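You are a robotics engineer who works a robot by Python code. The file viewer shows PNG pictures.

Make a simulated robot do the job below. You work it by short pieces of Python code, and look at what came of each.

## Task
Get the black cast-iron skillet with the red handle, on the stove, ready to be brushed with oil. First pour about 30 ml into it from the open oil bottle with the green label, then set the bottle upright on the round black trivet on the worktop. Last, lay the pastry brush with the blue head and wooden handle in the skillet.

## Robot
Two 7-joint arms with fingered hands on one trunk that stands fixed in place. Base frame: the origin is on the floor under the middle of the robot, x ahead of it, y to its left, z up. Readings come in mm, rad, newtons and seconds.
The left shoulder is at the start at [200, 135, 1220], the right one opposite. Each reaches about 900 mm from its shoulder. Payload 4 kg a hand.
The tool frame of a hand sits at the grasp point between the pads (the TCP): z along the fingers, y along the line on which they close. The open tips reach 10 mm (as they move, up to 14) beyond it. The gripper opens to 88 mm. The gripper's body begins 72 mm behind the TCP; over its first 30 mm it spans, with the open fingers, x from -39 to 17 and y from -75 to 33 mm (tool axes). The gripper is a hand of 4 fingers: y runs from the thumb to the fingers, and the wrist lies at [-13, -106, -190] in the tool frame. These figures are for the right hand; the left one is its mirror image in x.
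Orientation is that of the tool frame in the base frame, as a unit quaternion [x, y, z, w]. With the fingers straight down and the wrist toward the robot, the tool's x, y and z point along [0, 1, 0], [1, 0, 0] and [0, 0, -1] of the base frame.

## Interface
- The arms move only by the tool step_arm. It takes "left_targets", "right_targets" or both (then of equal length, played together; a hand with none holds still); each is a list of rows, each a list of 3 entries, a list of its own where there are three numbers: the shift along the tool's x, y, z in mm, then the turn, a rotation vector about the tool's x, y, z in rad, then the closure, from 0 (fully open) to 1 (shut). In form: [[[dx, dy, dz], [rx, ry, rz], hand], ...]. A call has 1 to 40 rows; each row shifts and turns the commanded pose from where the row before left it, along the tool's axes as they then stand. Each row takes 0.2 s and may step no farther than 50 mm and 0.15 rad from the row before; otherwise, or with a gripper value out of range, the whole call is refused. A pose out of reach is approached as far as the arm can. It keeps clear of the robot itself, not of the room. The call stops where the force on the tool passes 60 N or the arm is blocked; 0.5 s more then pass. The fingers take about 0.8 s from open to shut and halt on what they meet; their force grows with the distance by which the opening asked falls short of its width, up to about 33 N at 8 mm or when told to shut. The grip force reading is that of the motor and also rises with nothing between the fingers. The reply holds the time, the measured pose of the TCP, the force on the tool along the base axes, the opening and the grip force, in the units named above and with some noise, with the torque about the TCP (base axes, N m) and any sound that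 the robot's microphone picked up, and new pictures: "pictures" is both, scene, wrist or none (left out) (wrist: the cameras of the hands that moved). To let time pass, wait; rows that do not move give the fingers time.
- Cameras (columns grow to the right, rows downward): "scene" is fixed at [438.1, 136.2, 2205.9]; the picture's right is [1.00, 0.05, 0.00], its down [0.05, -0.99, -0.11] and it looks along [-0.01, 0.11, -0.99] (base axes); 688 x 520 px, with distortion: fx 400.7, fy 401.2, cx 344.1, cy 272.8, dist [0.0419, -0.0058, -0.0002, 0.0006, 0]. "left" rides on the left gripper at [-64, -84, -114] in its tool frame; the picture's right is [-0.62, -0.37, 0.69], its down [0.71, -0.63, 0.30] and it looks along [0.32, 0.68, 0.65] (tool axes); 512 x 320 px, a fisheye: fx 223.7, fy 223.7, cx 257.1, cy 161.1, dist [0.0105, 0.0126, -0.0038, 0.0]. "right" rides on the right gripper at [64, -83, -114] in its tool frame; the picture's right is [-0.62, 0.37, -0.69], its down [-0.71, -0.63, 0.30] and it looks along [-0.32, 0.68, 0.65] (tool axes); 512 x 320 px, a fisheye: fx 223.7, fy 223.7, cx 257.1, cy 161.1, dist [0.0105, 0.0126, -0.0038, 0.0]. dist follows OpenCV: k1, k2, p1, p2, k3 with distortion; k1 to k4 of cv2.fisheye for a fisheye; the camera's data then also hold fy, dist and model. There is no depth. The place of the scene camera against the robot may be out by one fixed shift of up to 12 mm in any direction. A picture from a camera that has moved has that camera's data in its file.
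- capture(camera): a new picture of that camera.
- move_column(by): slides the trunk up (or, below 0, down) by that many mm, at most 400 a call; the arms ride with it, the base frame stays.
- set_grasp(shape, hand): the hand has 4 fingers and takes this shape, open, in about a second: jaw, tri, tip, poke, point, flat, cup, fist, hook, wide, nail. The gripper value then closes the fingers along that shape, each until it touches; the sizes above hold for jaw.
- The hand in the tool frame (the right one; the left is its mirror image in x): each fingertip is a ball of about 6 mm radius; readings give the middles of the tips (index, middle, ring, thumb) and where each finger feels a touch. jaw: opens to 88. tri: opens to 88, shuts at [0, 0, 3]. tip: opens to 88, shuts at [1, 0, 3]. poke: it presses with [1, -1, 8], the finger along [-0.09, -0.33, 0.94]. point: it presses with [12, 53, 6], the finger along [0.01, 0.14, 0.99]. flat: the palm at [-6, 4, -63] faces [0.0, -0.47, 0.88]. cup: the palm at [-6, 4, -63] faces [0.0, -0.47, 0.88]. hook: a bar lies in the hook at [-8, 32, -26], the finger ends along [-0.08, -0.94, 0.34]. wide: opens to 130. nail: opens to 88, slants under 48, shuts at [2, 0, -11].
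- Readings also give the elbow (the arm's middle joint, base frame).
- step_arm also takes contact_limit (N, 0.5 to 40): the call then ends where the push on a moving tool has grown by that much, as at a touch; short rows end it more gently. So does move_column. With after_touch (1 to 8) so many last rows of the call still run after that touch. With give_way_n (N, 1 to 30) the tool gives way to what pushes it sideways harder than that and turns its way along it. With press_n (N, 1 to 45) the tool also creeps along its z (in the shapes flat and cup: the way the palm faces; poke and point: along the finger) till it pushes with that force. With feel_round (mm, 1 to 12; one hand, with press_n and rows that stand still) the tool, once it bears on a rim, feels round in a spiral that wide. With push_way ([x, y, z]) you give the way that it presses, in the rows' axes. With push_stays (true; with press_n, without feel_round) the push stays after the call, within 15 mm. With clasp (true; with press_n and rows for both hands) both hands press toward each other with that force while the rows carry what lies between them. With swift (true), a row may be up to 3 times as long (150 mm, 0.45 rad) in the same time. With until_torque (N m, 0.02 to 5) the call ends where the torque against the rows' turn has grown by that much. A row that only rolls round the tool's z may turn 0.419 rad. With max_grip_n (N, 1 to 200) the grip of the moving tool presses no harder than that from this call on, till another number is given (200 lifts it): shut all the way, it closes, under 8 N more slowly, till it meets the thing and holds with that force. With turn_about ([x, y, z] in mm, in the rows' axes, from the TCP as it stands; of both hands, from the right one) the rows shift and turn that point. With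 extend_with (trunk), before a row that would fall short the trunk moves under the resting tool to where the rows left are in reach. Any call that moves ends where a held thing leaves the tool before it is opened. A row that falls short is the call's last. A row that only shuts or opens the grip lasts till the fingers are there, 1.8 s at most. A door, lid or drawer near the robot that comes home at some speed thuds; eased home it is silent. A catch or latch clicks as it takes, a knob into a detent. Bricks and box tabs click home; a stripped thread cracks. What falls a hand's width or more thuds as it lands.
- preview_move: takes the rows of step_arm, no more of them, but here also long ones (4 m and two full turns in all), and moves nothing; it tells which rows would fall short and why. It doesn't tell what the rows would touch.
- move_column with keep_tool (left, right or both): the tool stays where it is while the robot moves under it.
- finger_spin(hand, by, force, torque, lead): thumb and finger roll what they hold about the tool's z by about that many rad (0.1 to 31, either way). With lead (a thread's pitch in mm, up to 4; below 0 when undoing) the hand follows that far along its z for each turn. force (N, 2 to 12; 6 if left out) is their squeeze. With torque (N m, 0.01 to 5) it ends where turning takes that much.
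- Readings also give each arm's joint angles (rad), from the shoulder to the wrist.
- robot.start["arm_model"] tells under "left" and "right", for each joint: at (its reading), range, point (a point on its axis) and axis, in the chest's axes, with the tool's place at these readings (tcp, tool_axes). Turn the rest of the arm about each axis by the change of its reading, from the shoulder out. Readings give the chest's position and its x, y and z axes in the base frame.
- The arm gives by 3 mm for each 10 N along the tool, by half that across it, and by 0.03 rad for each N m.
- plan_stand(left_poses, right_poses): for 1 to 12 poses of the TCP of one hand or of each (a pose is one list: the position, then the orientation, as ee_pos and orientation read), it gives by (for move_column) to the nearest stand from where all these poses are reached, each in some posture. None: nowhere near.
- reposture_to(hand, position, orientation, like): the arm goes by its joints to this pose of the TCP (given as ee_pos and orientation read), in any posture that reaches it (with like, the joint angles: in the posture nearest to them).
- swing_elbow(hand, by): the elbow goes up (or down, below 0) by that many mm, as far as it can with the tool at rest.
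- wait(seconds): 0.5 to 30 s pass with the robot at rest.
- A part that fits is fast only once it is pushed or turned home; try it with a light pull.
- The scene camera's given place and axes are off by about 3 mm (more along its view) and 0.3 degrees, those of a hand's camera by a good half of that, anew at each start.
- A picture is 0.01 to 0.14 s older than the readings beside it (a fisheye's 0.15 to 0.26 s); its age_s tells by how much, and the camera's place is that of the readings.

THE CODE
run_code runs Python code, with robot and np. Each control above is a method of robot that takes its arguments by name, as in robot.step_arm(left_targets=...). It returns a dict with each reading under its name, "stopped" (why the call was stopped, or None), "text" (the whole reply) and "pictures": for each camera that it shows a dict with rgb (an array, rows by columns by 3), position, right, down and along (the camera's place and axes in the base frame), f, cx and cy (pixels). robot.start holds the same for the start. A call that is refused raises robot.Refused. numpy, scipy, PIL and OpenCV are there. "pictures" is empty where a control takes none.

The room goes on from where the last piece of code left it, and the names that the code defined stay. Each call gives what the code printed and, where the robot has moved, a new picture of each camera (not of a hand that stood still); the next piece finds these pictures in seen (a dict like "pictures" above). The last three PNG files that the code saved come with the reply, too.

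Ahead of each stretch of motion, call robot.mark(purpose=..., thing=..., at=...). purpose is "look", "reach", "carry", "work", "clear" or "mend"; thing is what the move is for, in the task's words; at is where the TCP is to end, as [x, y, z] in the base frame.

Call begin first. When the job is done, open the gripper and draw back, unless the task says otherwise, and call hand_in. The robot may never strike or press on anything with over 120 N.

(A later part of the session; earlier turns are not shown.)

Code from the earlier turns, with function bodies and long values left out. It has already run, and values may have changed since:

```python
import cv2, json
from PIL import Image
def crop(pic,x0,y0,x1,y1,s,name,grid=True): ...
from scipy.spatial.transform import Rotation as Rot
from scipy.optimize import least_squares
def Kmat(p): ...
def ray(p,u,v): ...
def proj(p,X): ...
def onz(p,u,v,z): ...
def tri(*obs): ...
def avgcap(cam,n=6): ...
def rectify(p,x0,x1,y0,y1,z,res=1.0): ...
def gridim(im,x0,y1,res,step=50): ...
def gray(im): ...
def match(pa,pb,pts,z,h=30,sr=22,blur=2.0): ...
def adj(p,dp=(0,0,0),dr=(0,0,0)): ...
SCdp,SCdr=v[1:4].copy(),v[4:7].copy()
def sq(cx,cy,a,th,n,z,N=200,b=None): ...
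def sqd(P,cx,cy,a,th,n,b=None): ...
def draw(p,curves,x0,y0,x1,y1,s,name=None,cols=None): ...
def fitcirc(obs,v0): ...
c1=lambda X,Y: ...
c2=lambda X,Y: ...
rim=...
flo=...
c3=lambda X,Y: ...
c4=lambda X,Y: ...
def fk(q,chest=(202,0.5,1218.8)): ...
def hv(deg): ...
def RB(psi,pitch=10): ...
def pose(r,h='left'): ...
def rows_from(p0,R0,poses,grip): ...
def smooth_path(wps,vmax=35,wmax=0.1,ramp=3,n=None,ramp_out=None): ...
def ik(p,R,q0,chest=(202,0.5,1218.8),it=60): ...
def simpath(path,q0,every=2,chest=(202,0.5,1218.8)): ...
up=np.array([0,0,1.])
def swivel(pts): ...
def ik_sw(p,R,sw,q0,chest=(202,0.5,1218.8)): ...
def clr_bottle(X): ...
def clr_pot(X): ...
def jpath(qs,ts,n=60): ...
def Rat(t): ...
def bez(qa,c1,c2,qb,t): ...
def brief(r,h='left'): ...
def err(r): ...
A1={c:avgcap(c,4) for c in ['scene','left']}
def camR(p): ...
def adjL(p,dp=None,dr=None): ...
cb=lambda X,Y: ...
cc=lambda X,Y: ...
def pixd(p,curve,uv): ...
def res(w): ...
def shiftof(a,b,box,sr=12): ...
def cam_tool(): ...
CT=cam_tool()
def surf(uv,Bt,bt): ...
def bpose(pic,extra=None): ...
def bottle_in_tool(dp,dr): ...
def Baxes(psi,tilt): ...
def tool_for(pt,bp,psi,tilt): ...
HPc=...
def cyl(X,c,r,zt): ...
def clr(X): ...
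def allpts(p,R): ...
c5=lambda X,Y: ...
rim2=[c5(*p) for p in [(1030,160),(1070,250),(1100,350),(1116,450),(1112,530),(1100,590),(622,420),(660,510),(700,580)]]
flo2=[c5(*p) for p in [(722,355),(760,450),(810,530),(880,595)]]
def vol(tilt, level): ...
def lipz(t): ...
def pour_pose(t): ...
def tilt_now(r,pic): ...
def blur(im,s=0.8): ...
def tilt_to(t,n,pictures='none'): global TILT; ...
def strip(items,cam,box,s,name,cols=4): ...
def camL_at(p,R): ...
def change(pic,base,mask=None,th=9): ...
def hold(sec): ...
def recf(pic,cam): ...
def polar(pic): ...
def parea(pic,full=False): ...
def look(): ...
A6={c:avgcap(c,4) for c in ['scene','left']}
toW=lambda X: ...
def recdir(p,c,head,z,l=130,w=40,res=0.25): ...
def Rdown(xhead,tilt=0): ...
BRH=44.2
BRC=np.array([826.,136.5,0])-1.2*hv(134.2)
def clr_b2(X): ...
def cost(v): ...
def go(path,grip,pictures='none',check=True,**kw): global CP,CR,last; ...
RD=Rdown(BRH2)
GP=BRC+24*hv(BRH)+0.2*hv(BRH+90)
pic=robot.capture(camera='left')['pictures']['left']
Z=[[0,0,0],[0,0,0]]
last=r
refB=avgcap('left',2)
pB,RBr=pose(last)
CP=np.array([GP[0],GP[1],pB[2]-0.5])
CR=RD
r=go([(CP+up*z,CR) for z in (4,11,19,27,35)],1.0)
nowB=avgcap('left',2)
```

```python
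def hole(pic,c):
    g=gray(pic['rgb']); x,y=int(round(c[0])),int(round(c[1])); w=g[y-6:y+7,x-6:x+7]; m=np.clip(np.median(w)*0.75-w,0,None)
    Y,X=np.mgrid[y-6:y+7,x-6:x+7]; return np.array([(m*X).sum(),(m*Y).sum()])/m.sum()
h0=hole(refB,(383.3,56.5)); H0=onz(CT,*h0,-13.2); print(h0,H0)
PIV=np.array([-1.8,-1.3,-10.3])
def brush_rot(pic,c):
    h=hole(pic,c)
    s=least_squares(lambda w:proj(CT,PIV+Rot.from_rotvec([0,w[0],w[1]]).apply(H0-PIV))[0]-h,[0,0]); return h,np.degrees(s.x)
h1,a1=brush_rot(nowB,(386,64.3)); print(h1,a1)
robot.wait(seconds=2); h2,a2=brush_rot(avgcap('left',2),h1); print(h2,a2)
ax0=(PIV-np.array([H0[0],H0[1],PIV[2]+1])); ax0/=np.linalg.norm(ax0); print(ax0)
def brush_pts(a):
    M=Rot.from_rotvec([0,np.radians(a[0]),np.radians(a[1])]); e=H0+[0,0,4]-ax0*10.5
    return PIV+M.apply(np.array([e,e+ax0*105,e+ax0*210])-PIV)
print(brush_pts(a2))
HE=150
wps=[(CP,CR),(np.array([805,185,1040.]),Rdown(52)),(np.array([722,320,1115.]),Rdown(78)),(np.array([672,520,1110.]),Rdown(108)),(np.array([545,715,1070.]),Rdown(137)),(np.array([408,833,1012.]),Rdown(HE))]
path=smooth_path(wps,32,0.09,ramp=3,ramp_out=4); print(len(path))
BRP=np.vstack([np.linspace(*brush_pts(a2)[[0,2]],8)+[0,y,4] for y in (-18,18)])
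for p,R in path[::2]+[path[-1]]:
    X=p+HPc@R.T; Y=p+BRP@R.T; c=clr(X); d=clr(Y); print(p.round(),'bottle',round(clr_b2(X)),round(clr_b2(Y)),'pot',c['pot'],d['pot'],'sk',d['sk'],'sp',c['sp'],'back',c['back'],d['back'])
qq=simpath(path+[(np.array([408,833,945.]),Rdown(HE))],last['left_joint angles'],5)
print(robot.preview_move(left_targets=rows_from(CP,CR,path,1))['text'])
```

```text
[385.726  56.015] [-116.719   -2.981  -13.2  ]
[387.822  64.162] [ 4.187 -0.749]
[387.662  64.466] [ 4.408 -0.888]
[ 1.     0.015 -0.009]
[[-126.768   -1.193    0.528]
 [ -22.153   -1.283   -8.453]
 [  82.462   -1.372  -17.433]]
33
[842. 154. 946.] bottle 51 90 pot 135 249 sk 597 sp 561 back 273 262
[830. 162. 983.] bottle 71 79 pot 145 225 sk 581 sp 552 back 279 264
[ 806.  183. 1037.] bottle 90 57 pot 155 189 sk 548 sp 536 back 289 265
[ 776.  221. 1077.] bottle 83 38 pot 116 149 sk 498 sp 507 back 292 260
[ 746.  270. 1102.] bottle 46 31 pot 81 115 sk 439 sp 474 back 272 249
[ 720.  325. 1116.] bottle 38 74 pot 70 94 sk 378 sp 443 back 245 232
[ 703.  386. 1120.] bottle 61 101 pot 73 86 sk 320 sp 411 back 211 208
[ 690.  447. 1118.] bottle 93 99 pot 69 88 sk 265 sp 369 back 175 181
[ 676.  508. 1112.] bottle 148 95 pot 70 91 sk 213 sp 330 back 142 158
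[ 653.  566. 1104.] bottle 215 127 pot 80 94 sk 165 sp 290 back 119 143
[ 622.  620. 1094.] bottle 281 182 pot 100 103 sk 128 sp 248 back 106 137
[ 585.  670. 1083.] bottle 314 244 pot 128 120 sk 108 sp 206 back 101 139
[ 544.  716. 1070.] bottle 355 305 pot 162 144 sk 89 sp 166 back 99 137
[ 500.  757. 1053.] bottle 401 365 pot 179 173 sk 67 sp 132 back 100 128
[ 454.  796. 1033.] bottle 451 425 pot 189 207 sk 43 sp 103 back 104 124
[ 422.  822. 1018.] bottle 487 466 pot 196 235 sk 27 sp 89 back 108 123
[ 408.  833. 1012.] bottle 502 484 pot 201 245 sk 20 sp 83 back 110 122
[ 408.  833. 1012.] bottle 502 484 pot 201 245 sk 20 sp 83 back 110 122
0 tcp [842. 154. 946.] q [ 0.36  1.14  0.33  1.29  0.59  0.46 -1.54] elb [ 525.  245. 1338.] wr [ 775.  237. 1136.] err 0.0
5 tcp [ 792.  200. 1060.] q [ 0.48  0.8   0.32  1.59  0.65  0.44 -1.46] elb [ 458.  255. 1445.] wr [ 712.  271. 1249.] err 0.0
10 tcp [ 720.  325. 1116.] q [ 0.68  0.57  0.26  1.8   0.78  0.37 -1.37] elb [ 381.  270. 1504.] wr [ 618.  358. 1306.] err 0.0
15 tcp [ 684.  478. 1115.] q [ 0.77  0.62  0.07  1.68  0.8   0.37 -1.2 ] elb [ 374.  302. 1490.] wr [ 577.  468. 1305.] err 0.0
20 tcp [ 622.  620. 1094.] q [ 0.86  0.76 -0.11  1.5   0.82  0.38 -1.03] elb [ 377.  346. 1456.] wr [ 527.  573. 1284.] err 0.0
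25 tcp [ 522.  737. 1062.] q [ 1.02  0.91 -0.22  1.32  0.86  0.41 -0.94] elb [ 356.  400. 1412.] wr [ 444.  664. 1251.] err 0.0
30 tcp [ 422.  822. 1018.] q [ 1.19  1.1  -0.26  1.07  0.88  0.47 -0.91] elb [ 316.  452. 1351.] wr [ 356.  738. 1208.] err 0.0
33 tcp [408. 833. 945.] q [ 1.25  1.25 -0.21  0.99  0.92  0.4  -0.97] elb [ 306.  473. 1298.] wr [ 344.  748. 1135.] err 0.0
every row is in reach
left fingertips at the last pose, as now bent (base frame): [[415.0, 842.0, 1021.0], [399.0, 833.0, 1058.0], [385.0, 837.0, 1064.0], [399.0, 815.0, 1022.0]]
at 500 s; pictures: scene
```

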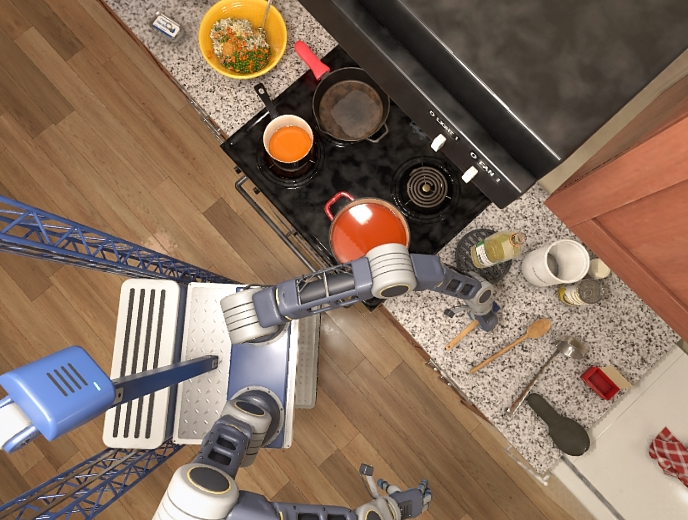

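```python
def Rb(h,pit): return Rdown(h)@Rot.from_rotvec([0,-np.radians(pit),0]).as_matrix()
SKC=np.array([423,823.5,0]); mid=brush_pts(a2)[1]
Re=Rb(HE,5.5); pe=SKC+up*1022-Re@mid
wps=[(CP,CR),(np.array([795,178,1040.]),Rb(54,1)),(np.array([700,315,1118.]),Rb(82,3)),(np.array([655,520,1112.]),Rb(110,4)),(np.array([535,715,1072.]),Rb(137,5)),(pe,Re)]
path=smooth_path(wps,31,0.09,ramp=3,ramp_out=4); print(len(path))
print(min(clr_b2(p+HPc@R.T) for p,R in path),min(clr_b2(p+BRP@R.T) for p,R in path),min(clr_pot(p+BRP@R.T) for p,R in path),min(clr_pot(p+HPc@R.T) for p,R in path))
robot.mark(purpose='carry',thing='pastry brush, into the skillet',at=[float(a) for a in pe-up*68])
r=go(path,1.0); err(r); brief(r)
A10={c:avgcap(c,3) for c in ['scene','left']}
crop(A10['left'],0,0,512,320,2,'a.png'); crop(A10['scene'],300,55,400,155,8,'b.png')
```

```text
34
51.10155213059125 46.18773131049317 84.3133002396976 62.2455571216869
pos [ 404.   835.7 1010.4] err [-1.2  0.5 -1.1] rot err [-0.     0.003 -0.003]
{'stopped': None, 'clock': 506.8, 'left_ee_pos': [404.0, 835.7, 1010.4], 'left_orientation': [0.26, 0.964, -0.013, 0.045], 'left_ft_force': [-0.2, -0.2, -0.6], 'left_wrist_torque': [0.0, -0.02, 0.0], 'left_grip_width': 17.3, 'left_grasp_force': 5.6, 'left_shape': 'nail', 'left_fingertips': [[-2.2, 14.2, -10.3], [7.1, -2.2, -47.0], [21.1, -3.9, -54.6], [-1.7, -17.8, -11.0]], 'left_touch': [[-1.7, 10.1, -9.6], None, None, [-1.9, -12.1, -11.1]], 'left_joint angles': [1.288, 1.15, -0.197, 0.981, 0.871, 0.553, -0.89], 'left_elbow': [285.5, 467.4, 1334.1], "left joints allow a turn about the tool's z of": [0.524, -1.396], 'chest position': [200.8, 1.3, 1220.2]}
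at 507 s; pictures: scene, left, a.png, b.png
```

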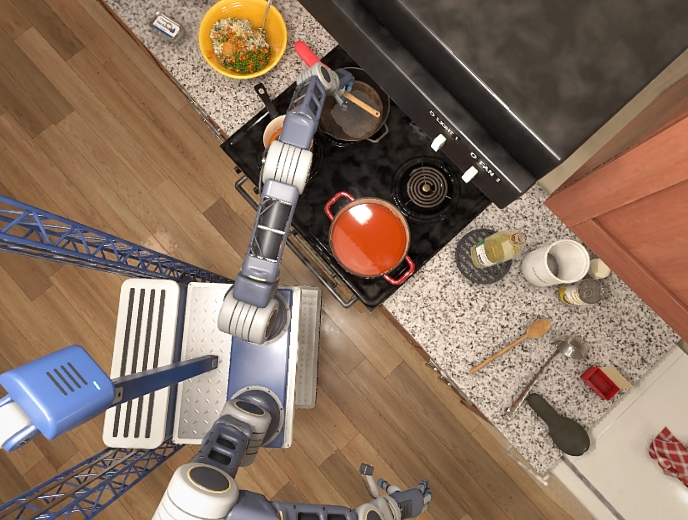

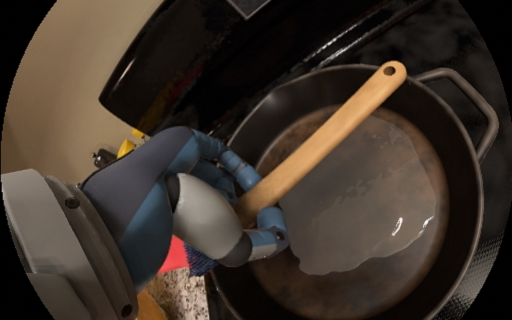

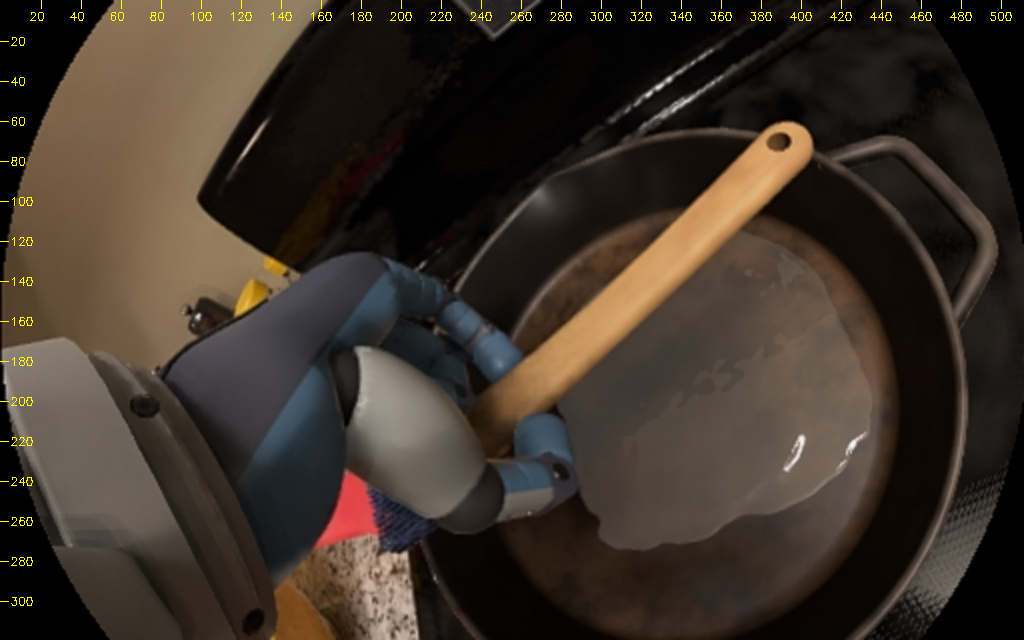

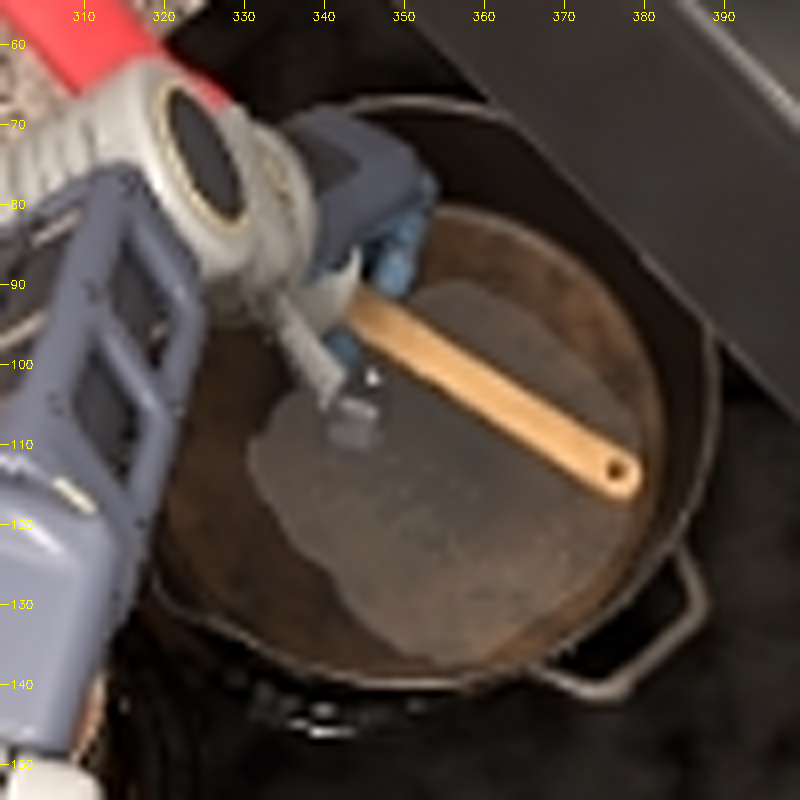

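```python
L10=adjL(A10['left']); c6=lambda X,Y:(L10,X/2-.5,Y/2-.5)
rim3=[c6(*p) for p in [(470,268),(500,226),(640,138),(700,129),(830,161),(900,226),(950,320),(965,410),(949,520),(900,608),(425,560),(450,615)]]
flo3=[c6(*p) for p in [(516,332),(560,273),(620,229),(675,211),(790,223),(850,271),(888,350),(897,420),(880,510),(830,590),(780,630),(510,550),(540,600)]]
RIM,e=fitcirc(rim+rim2+rim3+rim3,[423,824,985,123]); print(RIM,e); FLO,e=fitcirc(flo+flo2+flo3+flo3,[423,824,945,106]); print(FLO,e)
print(fitcirc(rim3,[423,824,985,123]),fitcirc(flo3,[423,824,945,106]))
h3,a3=brush_rot(A10['left'],(389.5,70.3)); print(h3,a3); bp=brush_pts(a3); p,R=pose(last); print(p+bp@R.T)
Hh=p+R@(PIV+Rot.from_rotvec([0,*np.radians(a3)]).apply(H0-PIV)); print('hole',Hh,tri((L10,*h3),(adj(A10['scene'],SCdp,SCdr),376.6,113.3)))
for q in [(840,160),(960,315),(890,145),(988,245)]:
    X=onz(*c6(*q),RIM[2]-3)-np.r_[RIM[:2],0]; print('helper',np.degrees(np.arctan2(X[1],X[0])).round(),np.hypot(X[0],X[1]).round())
cur=[sq(RIM[0],RIM[1],RIM[3],0,2,RIM[2]),sq(FLO[0],FLO[1],FLO[3],0,2,FLO[2])]+[(p+bp@R.T)[i:i+1] for i in range(3)]
draw(L10,cur,170,40,512,320,3,'a.png')
Image.fromarray(cv2.resize(gridim(recf(A6['scene'],'scene'),303,944,1),None,fx=3,fy=3)).save('b.png')
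```

```text
[421.32  825.695 983.03  123.846] 1.7159073372274778
[421.257 822.71  944.502 105.892] 2.0879263295240027
(array([ 408.536,  735.202, 1129.598,    0.   ]), np.float64(3.2353984388765713e-07)) (array([ 408.536,  735.202, 1129.598,    0.   ]), np.float64(2.1260811922225967e-07))
[391.5    70.016] [6.411 0.071]
[[ 511.432  769.4   1017.36 ]
 [ 421.56   823.623 1020.177]
 [ 331.688  877.846 1022.994]]
hole [ 502.511  774.791 1021.641] (array([ 503.7,  773.8, 1022.9]), [np.float64(1.7), np.float64(1.7)])
helper -30.0 128.0
helper -64.0 128.0
helper -35.0 147.0
helper -56.0 148.0
at 507 s; pictures: a.png, b.png
```

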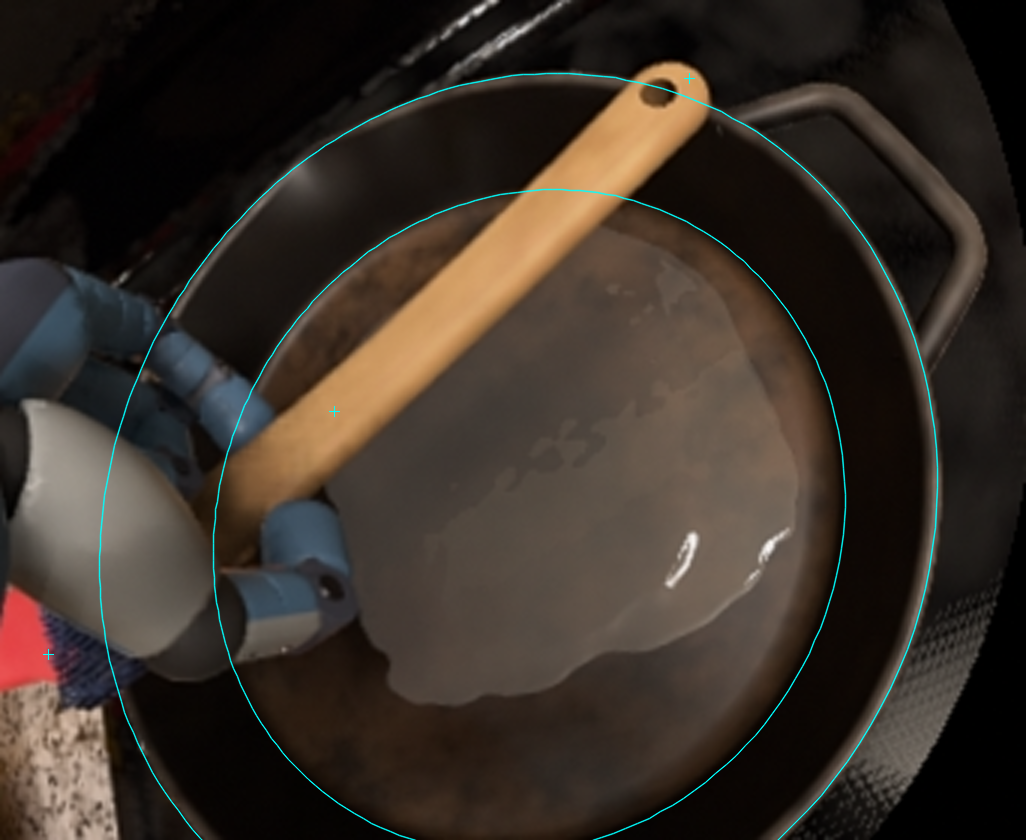

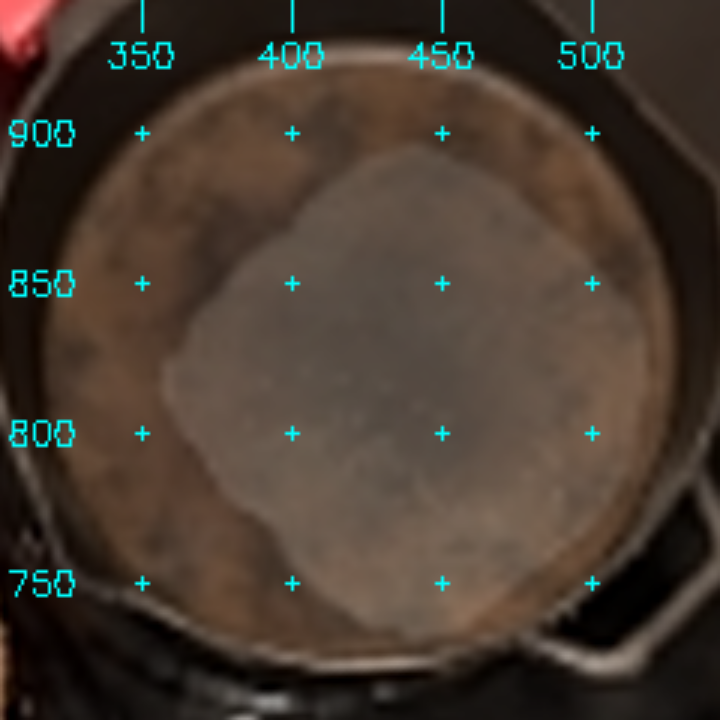

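```python
HE=167; SL=11.8
Re=Rb(HE,SL+a3[0]+0.4)
axw=Re@(bp[2]-bp[0])/210; print('axis',axw,np.degrees(np.arcsin(axw[2])))
contact=np.array([421.3,825,0])-122*hv(HE)+up*(983+4.6)
pe=contact-Re@(bp[0]+(bp[2]-bp[0])*17/210); print(pe,pe+bp@Re.T)
path=smooth_path([(CP,CR),(pe+up*28+6*hv(HE),Rb(HE-4,14)),(pe+up*6,Re)],12,0.05,ramp=2,ramp_out=2); print(len(path))
for p,R in path[::2]+[(pe,Re)]:
    X=p+HPc@R.T; c=clr(X); print(p.round(),c['sp'],c['back'],'handle end',(p+R@bp[0]).round(),'tip',(p+R@bp[2]).round())
qq=simpath(path,last['left_joint angles'],4)
print(robot.preview_move(left_targets=rows_from(CP,CR,path+[(pe-up*5,Re)],1))['text'])
```

```text
axis [-0.95   0.236 -0.203] -11.699874603264917
[438.925 824.03  955.373] [[556.331 793.549 991.047]
 [456.535 818.298 969.755]
 [356.739 843.046 948.462]]
10
[ 407.  835. 1010.] 79 111 handle end [ 516.  770. 1019.] tip [ 334.  875. 1022.]
[ 416.  831. 1005.] 75 107 handle end [ 528.  774. 1018.] tip [ 340.  867. 1013.]
[426. 828. 996.] 72 104 handle end [ 542.  780. 1015.] tip [ 347.  857. 1000.]
[434. 825. 981.] 70 100 handle end [ 551.  787. 1008.] tip [353. 849. 980.]
[438. 824. 965.] 65 98 handle end [556. 792. 999.] tip [356. 844. 959.]
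[439. 824. 955.] 58 98 handle end [556. 794. 991.] tip [357. 843. 948.]
0 tcp [ 407.  835. 1010.] q [ 1.28  1.15 -0.2   0.98  0.87  0.55 -0.87] elb [ 292.  467. 1332.] wr [ 327.  758. 1198.] err 0.0
4 tcp [426. 828. 996.] q [ 1.25  1.16 -0.2   1.04  0.94  0.46 -0.75] elb [ 303.  465. 1331.] wr [ 343.  745. 1179.] err 0.0
8 tcp [438. 824. 965.] q [ 1.29  1.2  -0.11  1.06  1.05  0.37 -0.75] elb [ 295.  472. 1316.] wr [ 345.  738. 1142.] err 0.0
9 tcp [439. 824. 961.] q [ 1.29  1.21 -0.09  1.06  1.06  0.36 -0.76] elb [ 294.  473. 1313.] wr [ 344.  737. 1137.] err 0.0
every row is in reach
left fingertips at the last pose, as now bent (base frame): [[439.0, 837.0, 960.0], [415.0, 826.0, 992.0], [400.0, 827.0, 994.0], [432.0, 807.0, 961.0]]
at 507 s; pictures: scene
```

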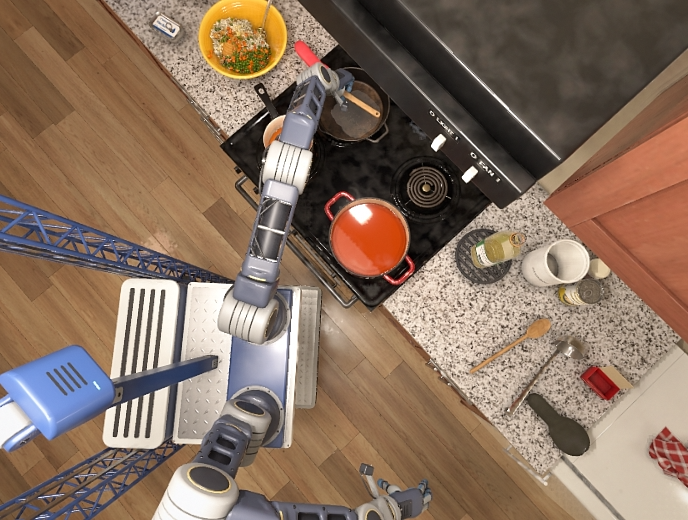

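```python
robot.mark(purpose='carry',thing='pastry brush, into the skillet',at=[float(a) for a in pe])
r=go(path,1.0); err(r)
pic=robot.capture(camera='left')['pictures']['left']; print(brush_rot(pic,h3))
r=go(smooth_path([(CP,CR),(pe-up*4,Re)],1.5,0.05,ramp=0),1.0,contact_limit=2.0); err(r); brief(r)
r=robot.wait(seconds=1.5); print(r['left_mean force']); last=r
pic=avgcap('left',2); crop(pic,150,20,512,320,3,'a.png')
try: print(brush_rot(pic,h3))
except Exception as e: print(e)
```

```text
pos [437.3 823.1 961.1] err [-1.6 -0.9 -0.3] rot err [ 0.002 -0.003  0.002]
(array([387.632,  66.54 ]), array([ 5.6  , -1.289]))
STOPPED stopped in row 6 (left hand): the force on the tool changed by as much as was asked; the commanded pose now lies on the row's line, as far along as the tool got
pos [436.5 822.5 955.1] err [-2.4 -1.5  0. ] rot err [ 0.    -0.003 -0.001]
{'stopped': "stopped in row 6 (left hand): the force on the tool changed by as much as was asked; the commanded pose now lies on the row's line, as far along as the tool got", 'clock': 511.2, 'left_ee_pos': [436.5, 822.5, 955.1], 'left_orientation': [0.112, 0.98, -0.018, 0.162], 'left_ft_force': [-0.2, -0.5, 0.6], 'left_wrist_torque': [-0.02, 0.01, -0.02], 'left_grip_width': 16.8, 'left_grasp_force': 5.1, 'left_shape': 'nail', 'left_fingertips': [[-1.5, 13.6, -10.7], [7.1, -2.2, -47.0], [21.1, -3.9, -54.6], [-1.9, -16.6, -11.1]], 'left_touch': [[-1.5, 10.3, -11.4], None, None, [-1.9, -12.1, -11.0]], 'left_joint angles': [1.295, 1.215, -0.094, 1.068, 1.11, 0.356, -0.808], 'left_elbow': [292.9, 471.3, 1310.7], "left joints allow a turn about the tool's z of": [0.873, -1.047], 'chest position': [200.8, 1.2, 1220.6]}
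[-0.03, -0.62, 0.41]
(array([389.433,  67.136]), array([ 5.413, -0.488]))
at 513 s; pictures: scene, left, a.png
```

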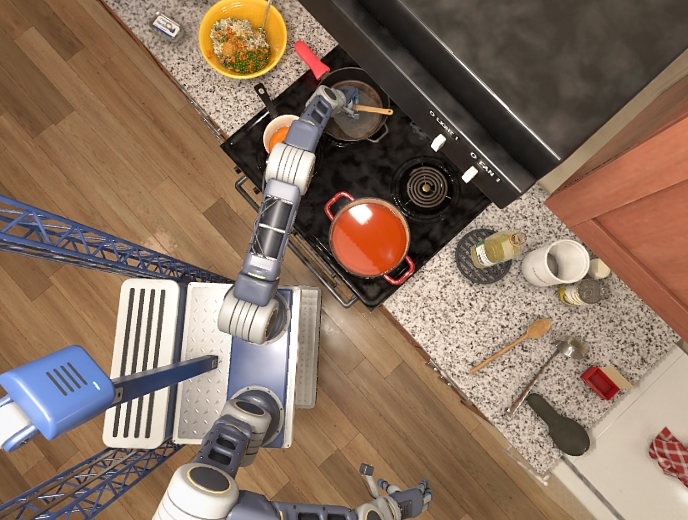

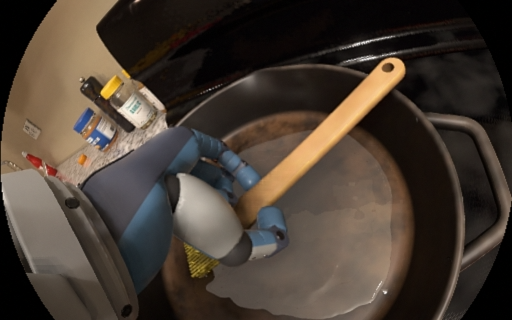

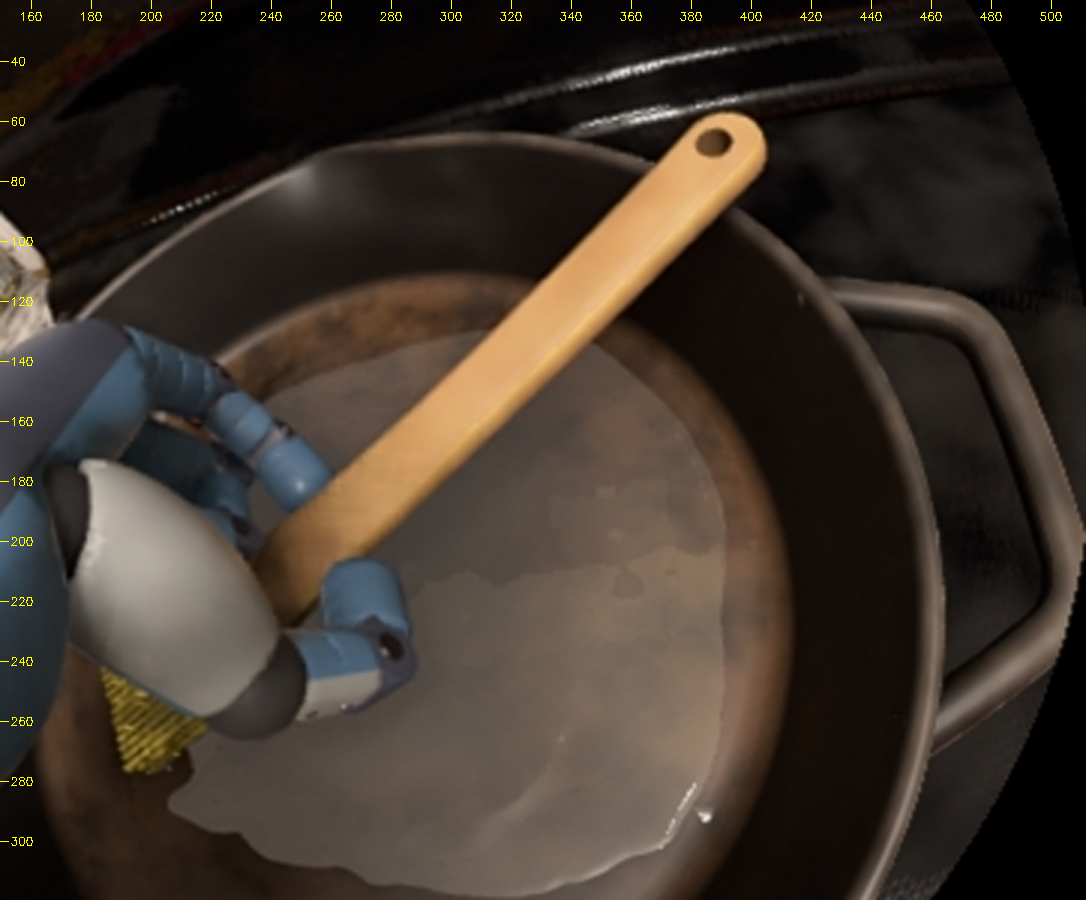

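```python
robot.mark(purpose='clear',thing='pastry brush',at=[400.,560.,1230.])
r=go([(CP,CR)]*4,[0.78,0.7,0.6,0.55],max_grip_n=200); brief(r)
pic=avgcap('left',2); crop(pic,150,20,512,320,3,'a.png')
```

```text
{'stopped': None, 'clock': 514.4, 'left_ee_pos': [436.4, 822.7, 955.0], 'left_orientation': [0.112, 0.98, -0.017, 0.162], 'left_ft_force': [0.8, -0.7, -0.4], 'left_mean force': [0.05, -0.2, 0.04], 'left_wrist_torque': [-0.01, 0.0, 0.02], 'left_grip_width': 38.9, 'left_grasp_force': 0.0, 'left_shape': 'nail', 'left_fingertips': [[-0.5, 26.4, -10.3], [7.2, -3.0, -39.8], [20.5, -5.8, -47.3], [-0.8, -26.7, -10.8]], 'left_joint angles': [1.295, 1.215, -0.094, 1.068, 1.11, 0.356, -0.808], 'left_elbow': [292.9, 471.3, 1310.7], "left joints allow a turn about the tool's z of": [0.873, -1.047], 'chest position': [200.8, 1.3, 1220.6]}
at 514 s; pictures: scene, left, a.png
```

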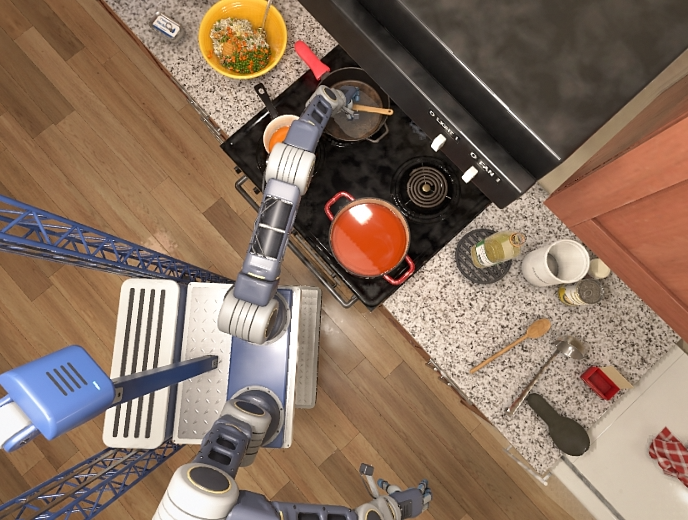

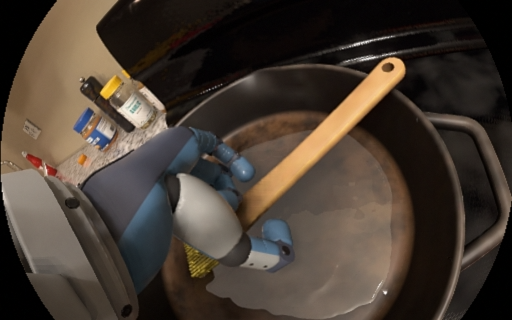

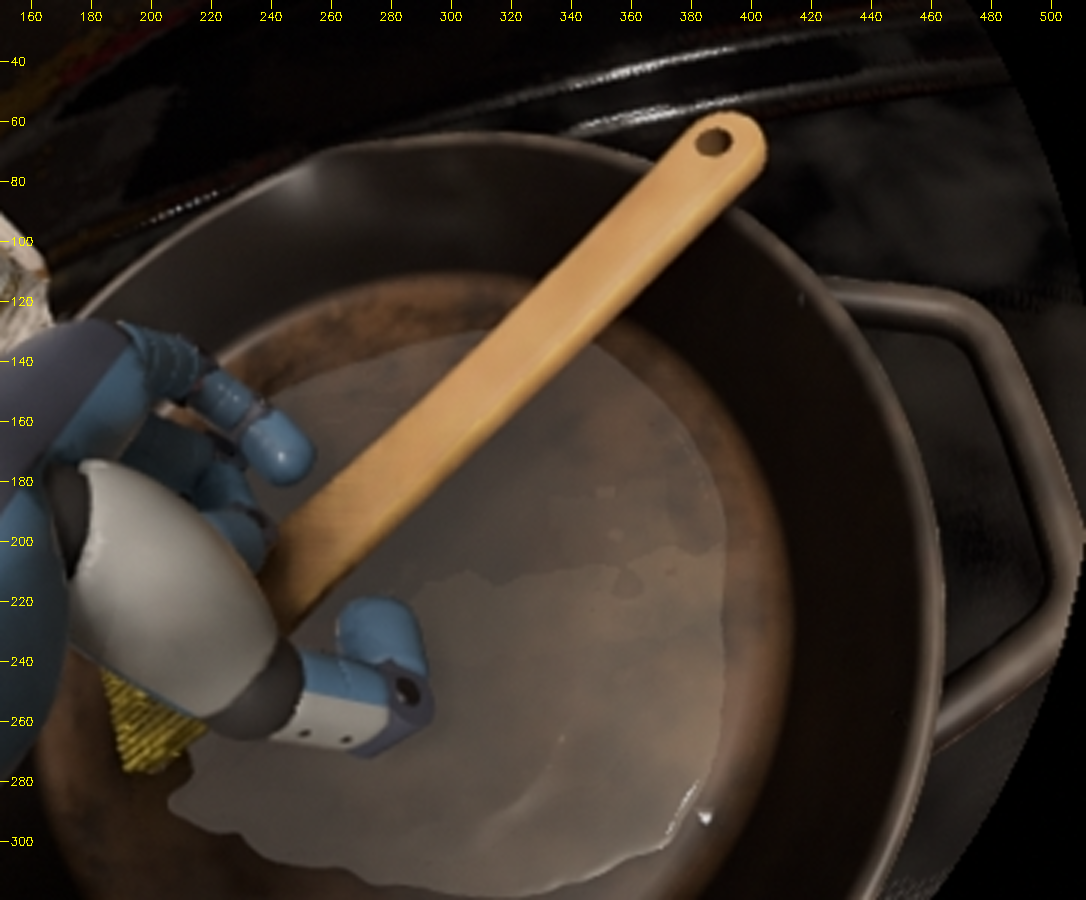

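```python
endp=np.array([345,560,1215.])
wps=[(CP,CR),(CP+up*60-CR[:,2]*10,CR),(np.array([400,745,1140.]),Rb(150,10)),(endp,Rb(125,0))]
path=smooth_path(wps,38,0.11,ramp=3,ramp_out=2); print(len(path),min(clr(p+HPc@R.T)['sp'] for p,R in path))
gr=np.interp(np.arange(len(path)),[0,3,8],[0.55,0.55,0.0])
robot.mark(purpose='clear',thing='pastry brush and skillet',at=[float(a) for a in endp])
r=go(path,gr); err(r); brief(r)
E1=avgcap('scene',4); robot.wait(seconds=5); E2=avgcap('scene',4)
print('brush drift',shiftof(E1['rgb'],E2['rgb'],(368,103,395,118),5))
crop(E2,300,55,405,155,8,'a.png'); crop(E2,440,205,560,305,7,'b.png')
d=np.abs(blur(E2['rgb'])-blur(A1['scene']['rgb'])).max(2); Image.fromarray(np.clip(d*4,0,255).astype(np.uint8)).resize((1032,780)).save('c.png')
```

```text
14 64
pos [ 344.5  557.7 1213.9] err [-0.5 -2.3 -1.1] rot err [ 0.004 -0.002  0.004]
{'stopped': None, 'clock': 517.7, 'left_ee_pos': [344.5, 557.7, 1213.9], 'left_orientation': [0.46, 0.888, 0.002, 0.0], 'left_ft_force': [0.0, -0.5, -0.2], 'left_wrist_torque': [-0.03, 0.02, 0.0], 'left_grip_width': 82.6, 'left_grasp_force': 0.0, 'left_shape': 'nail', 'left_fingertips': [[0.8, 49.1, 1.9], [7.2, -3.0, -39.8], [20.5, -5.8, -47.3], [-0.3, -49.3, 1.3]], 'left_joint angles': [1.396, 0.169, -0.047, 2.056, 0.871, 0.628, -1.477], 'left_elbow': [215.4, 232.1, 1567.8], "left joints allow a turn about the tool's z of": [2.967, -0.349], 'chest position': [200.7, 0.9, 1220.6]}
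brush drift [ 0.01 -0.    1.  ]
at 523 s; pictures: scene, left, a.png, b.png, c.png
```

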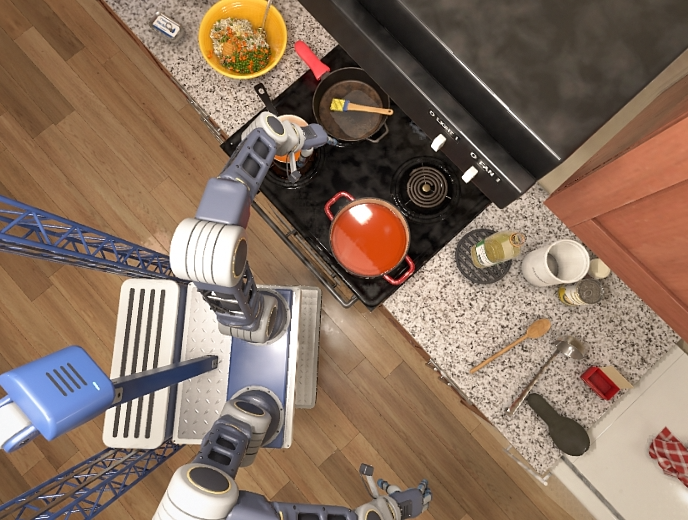

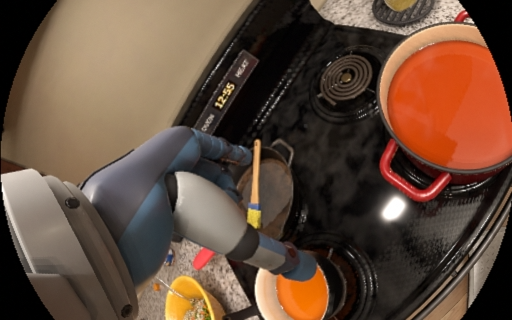

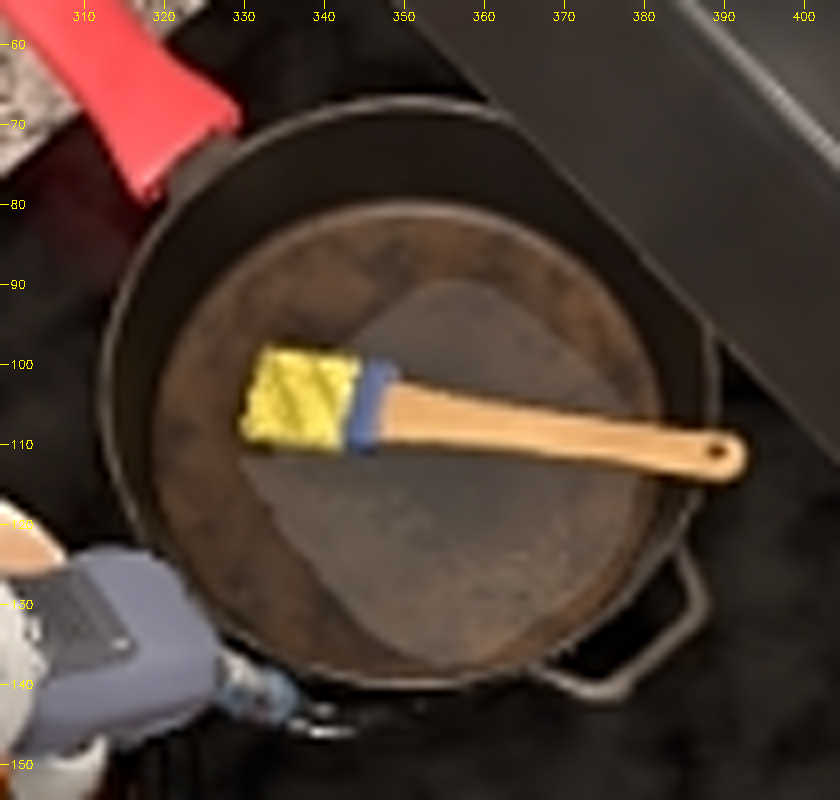

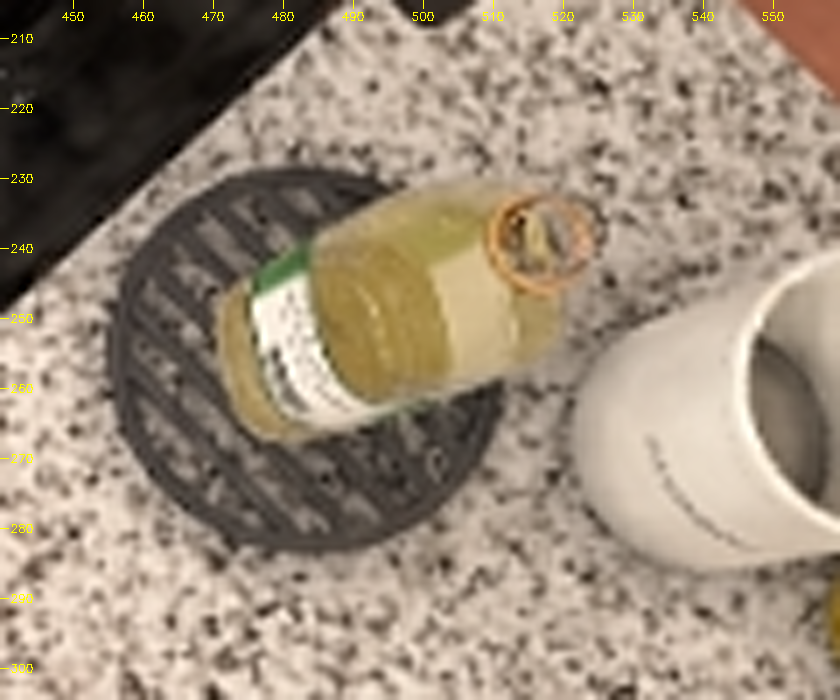

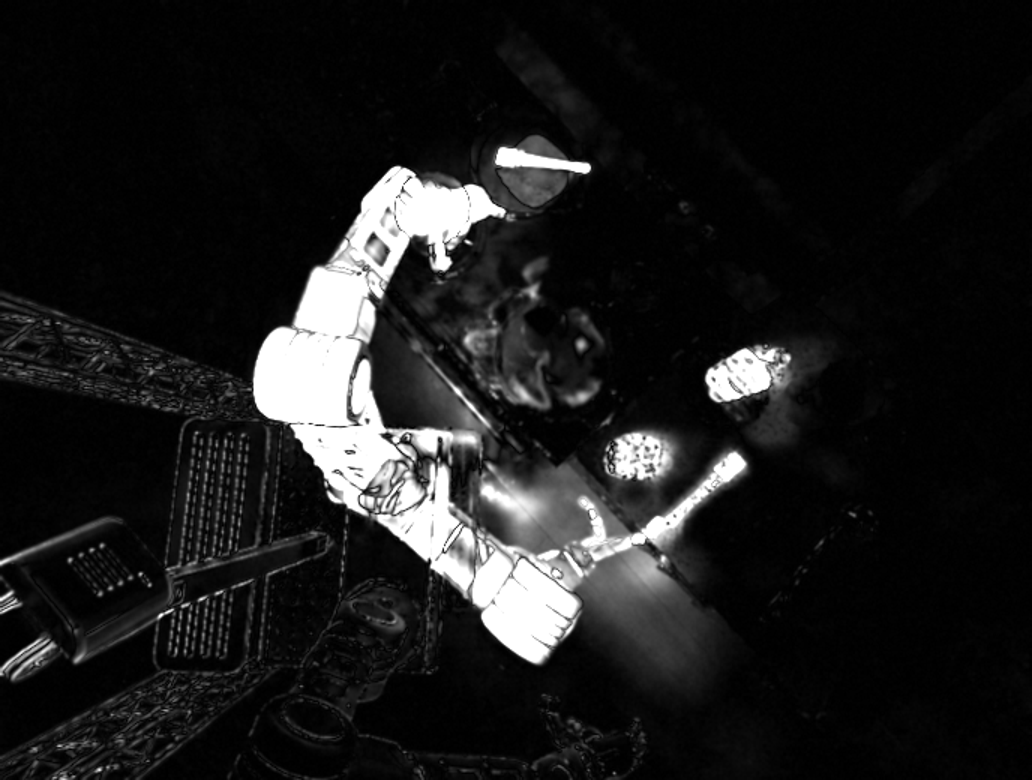

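Request:
hand_in()

```text
Handed in.
```

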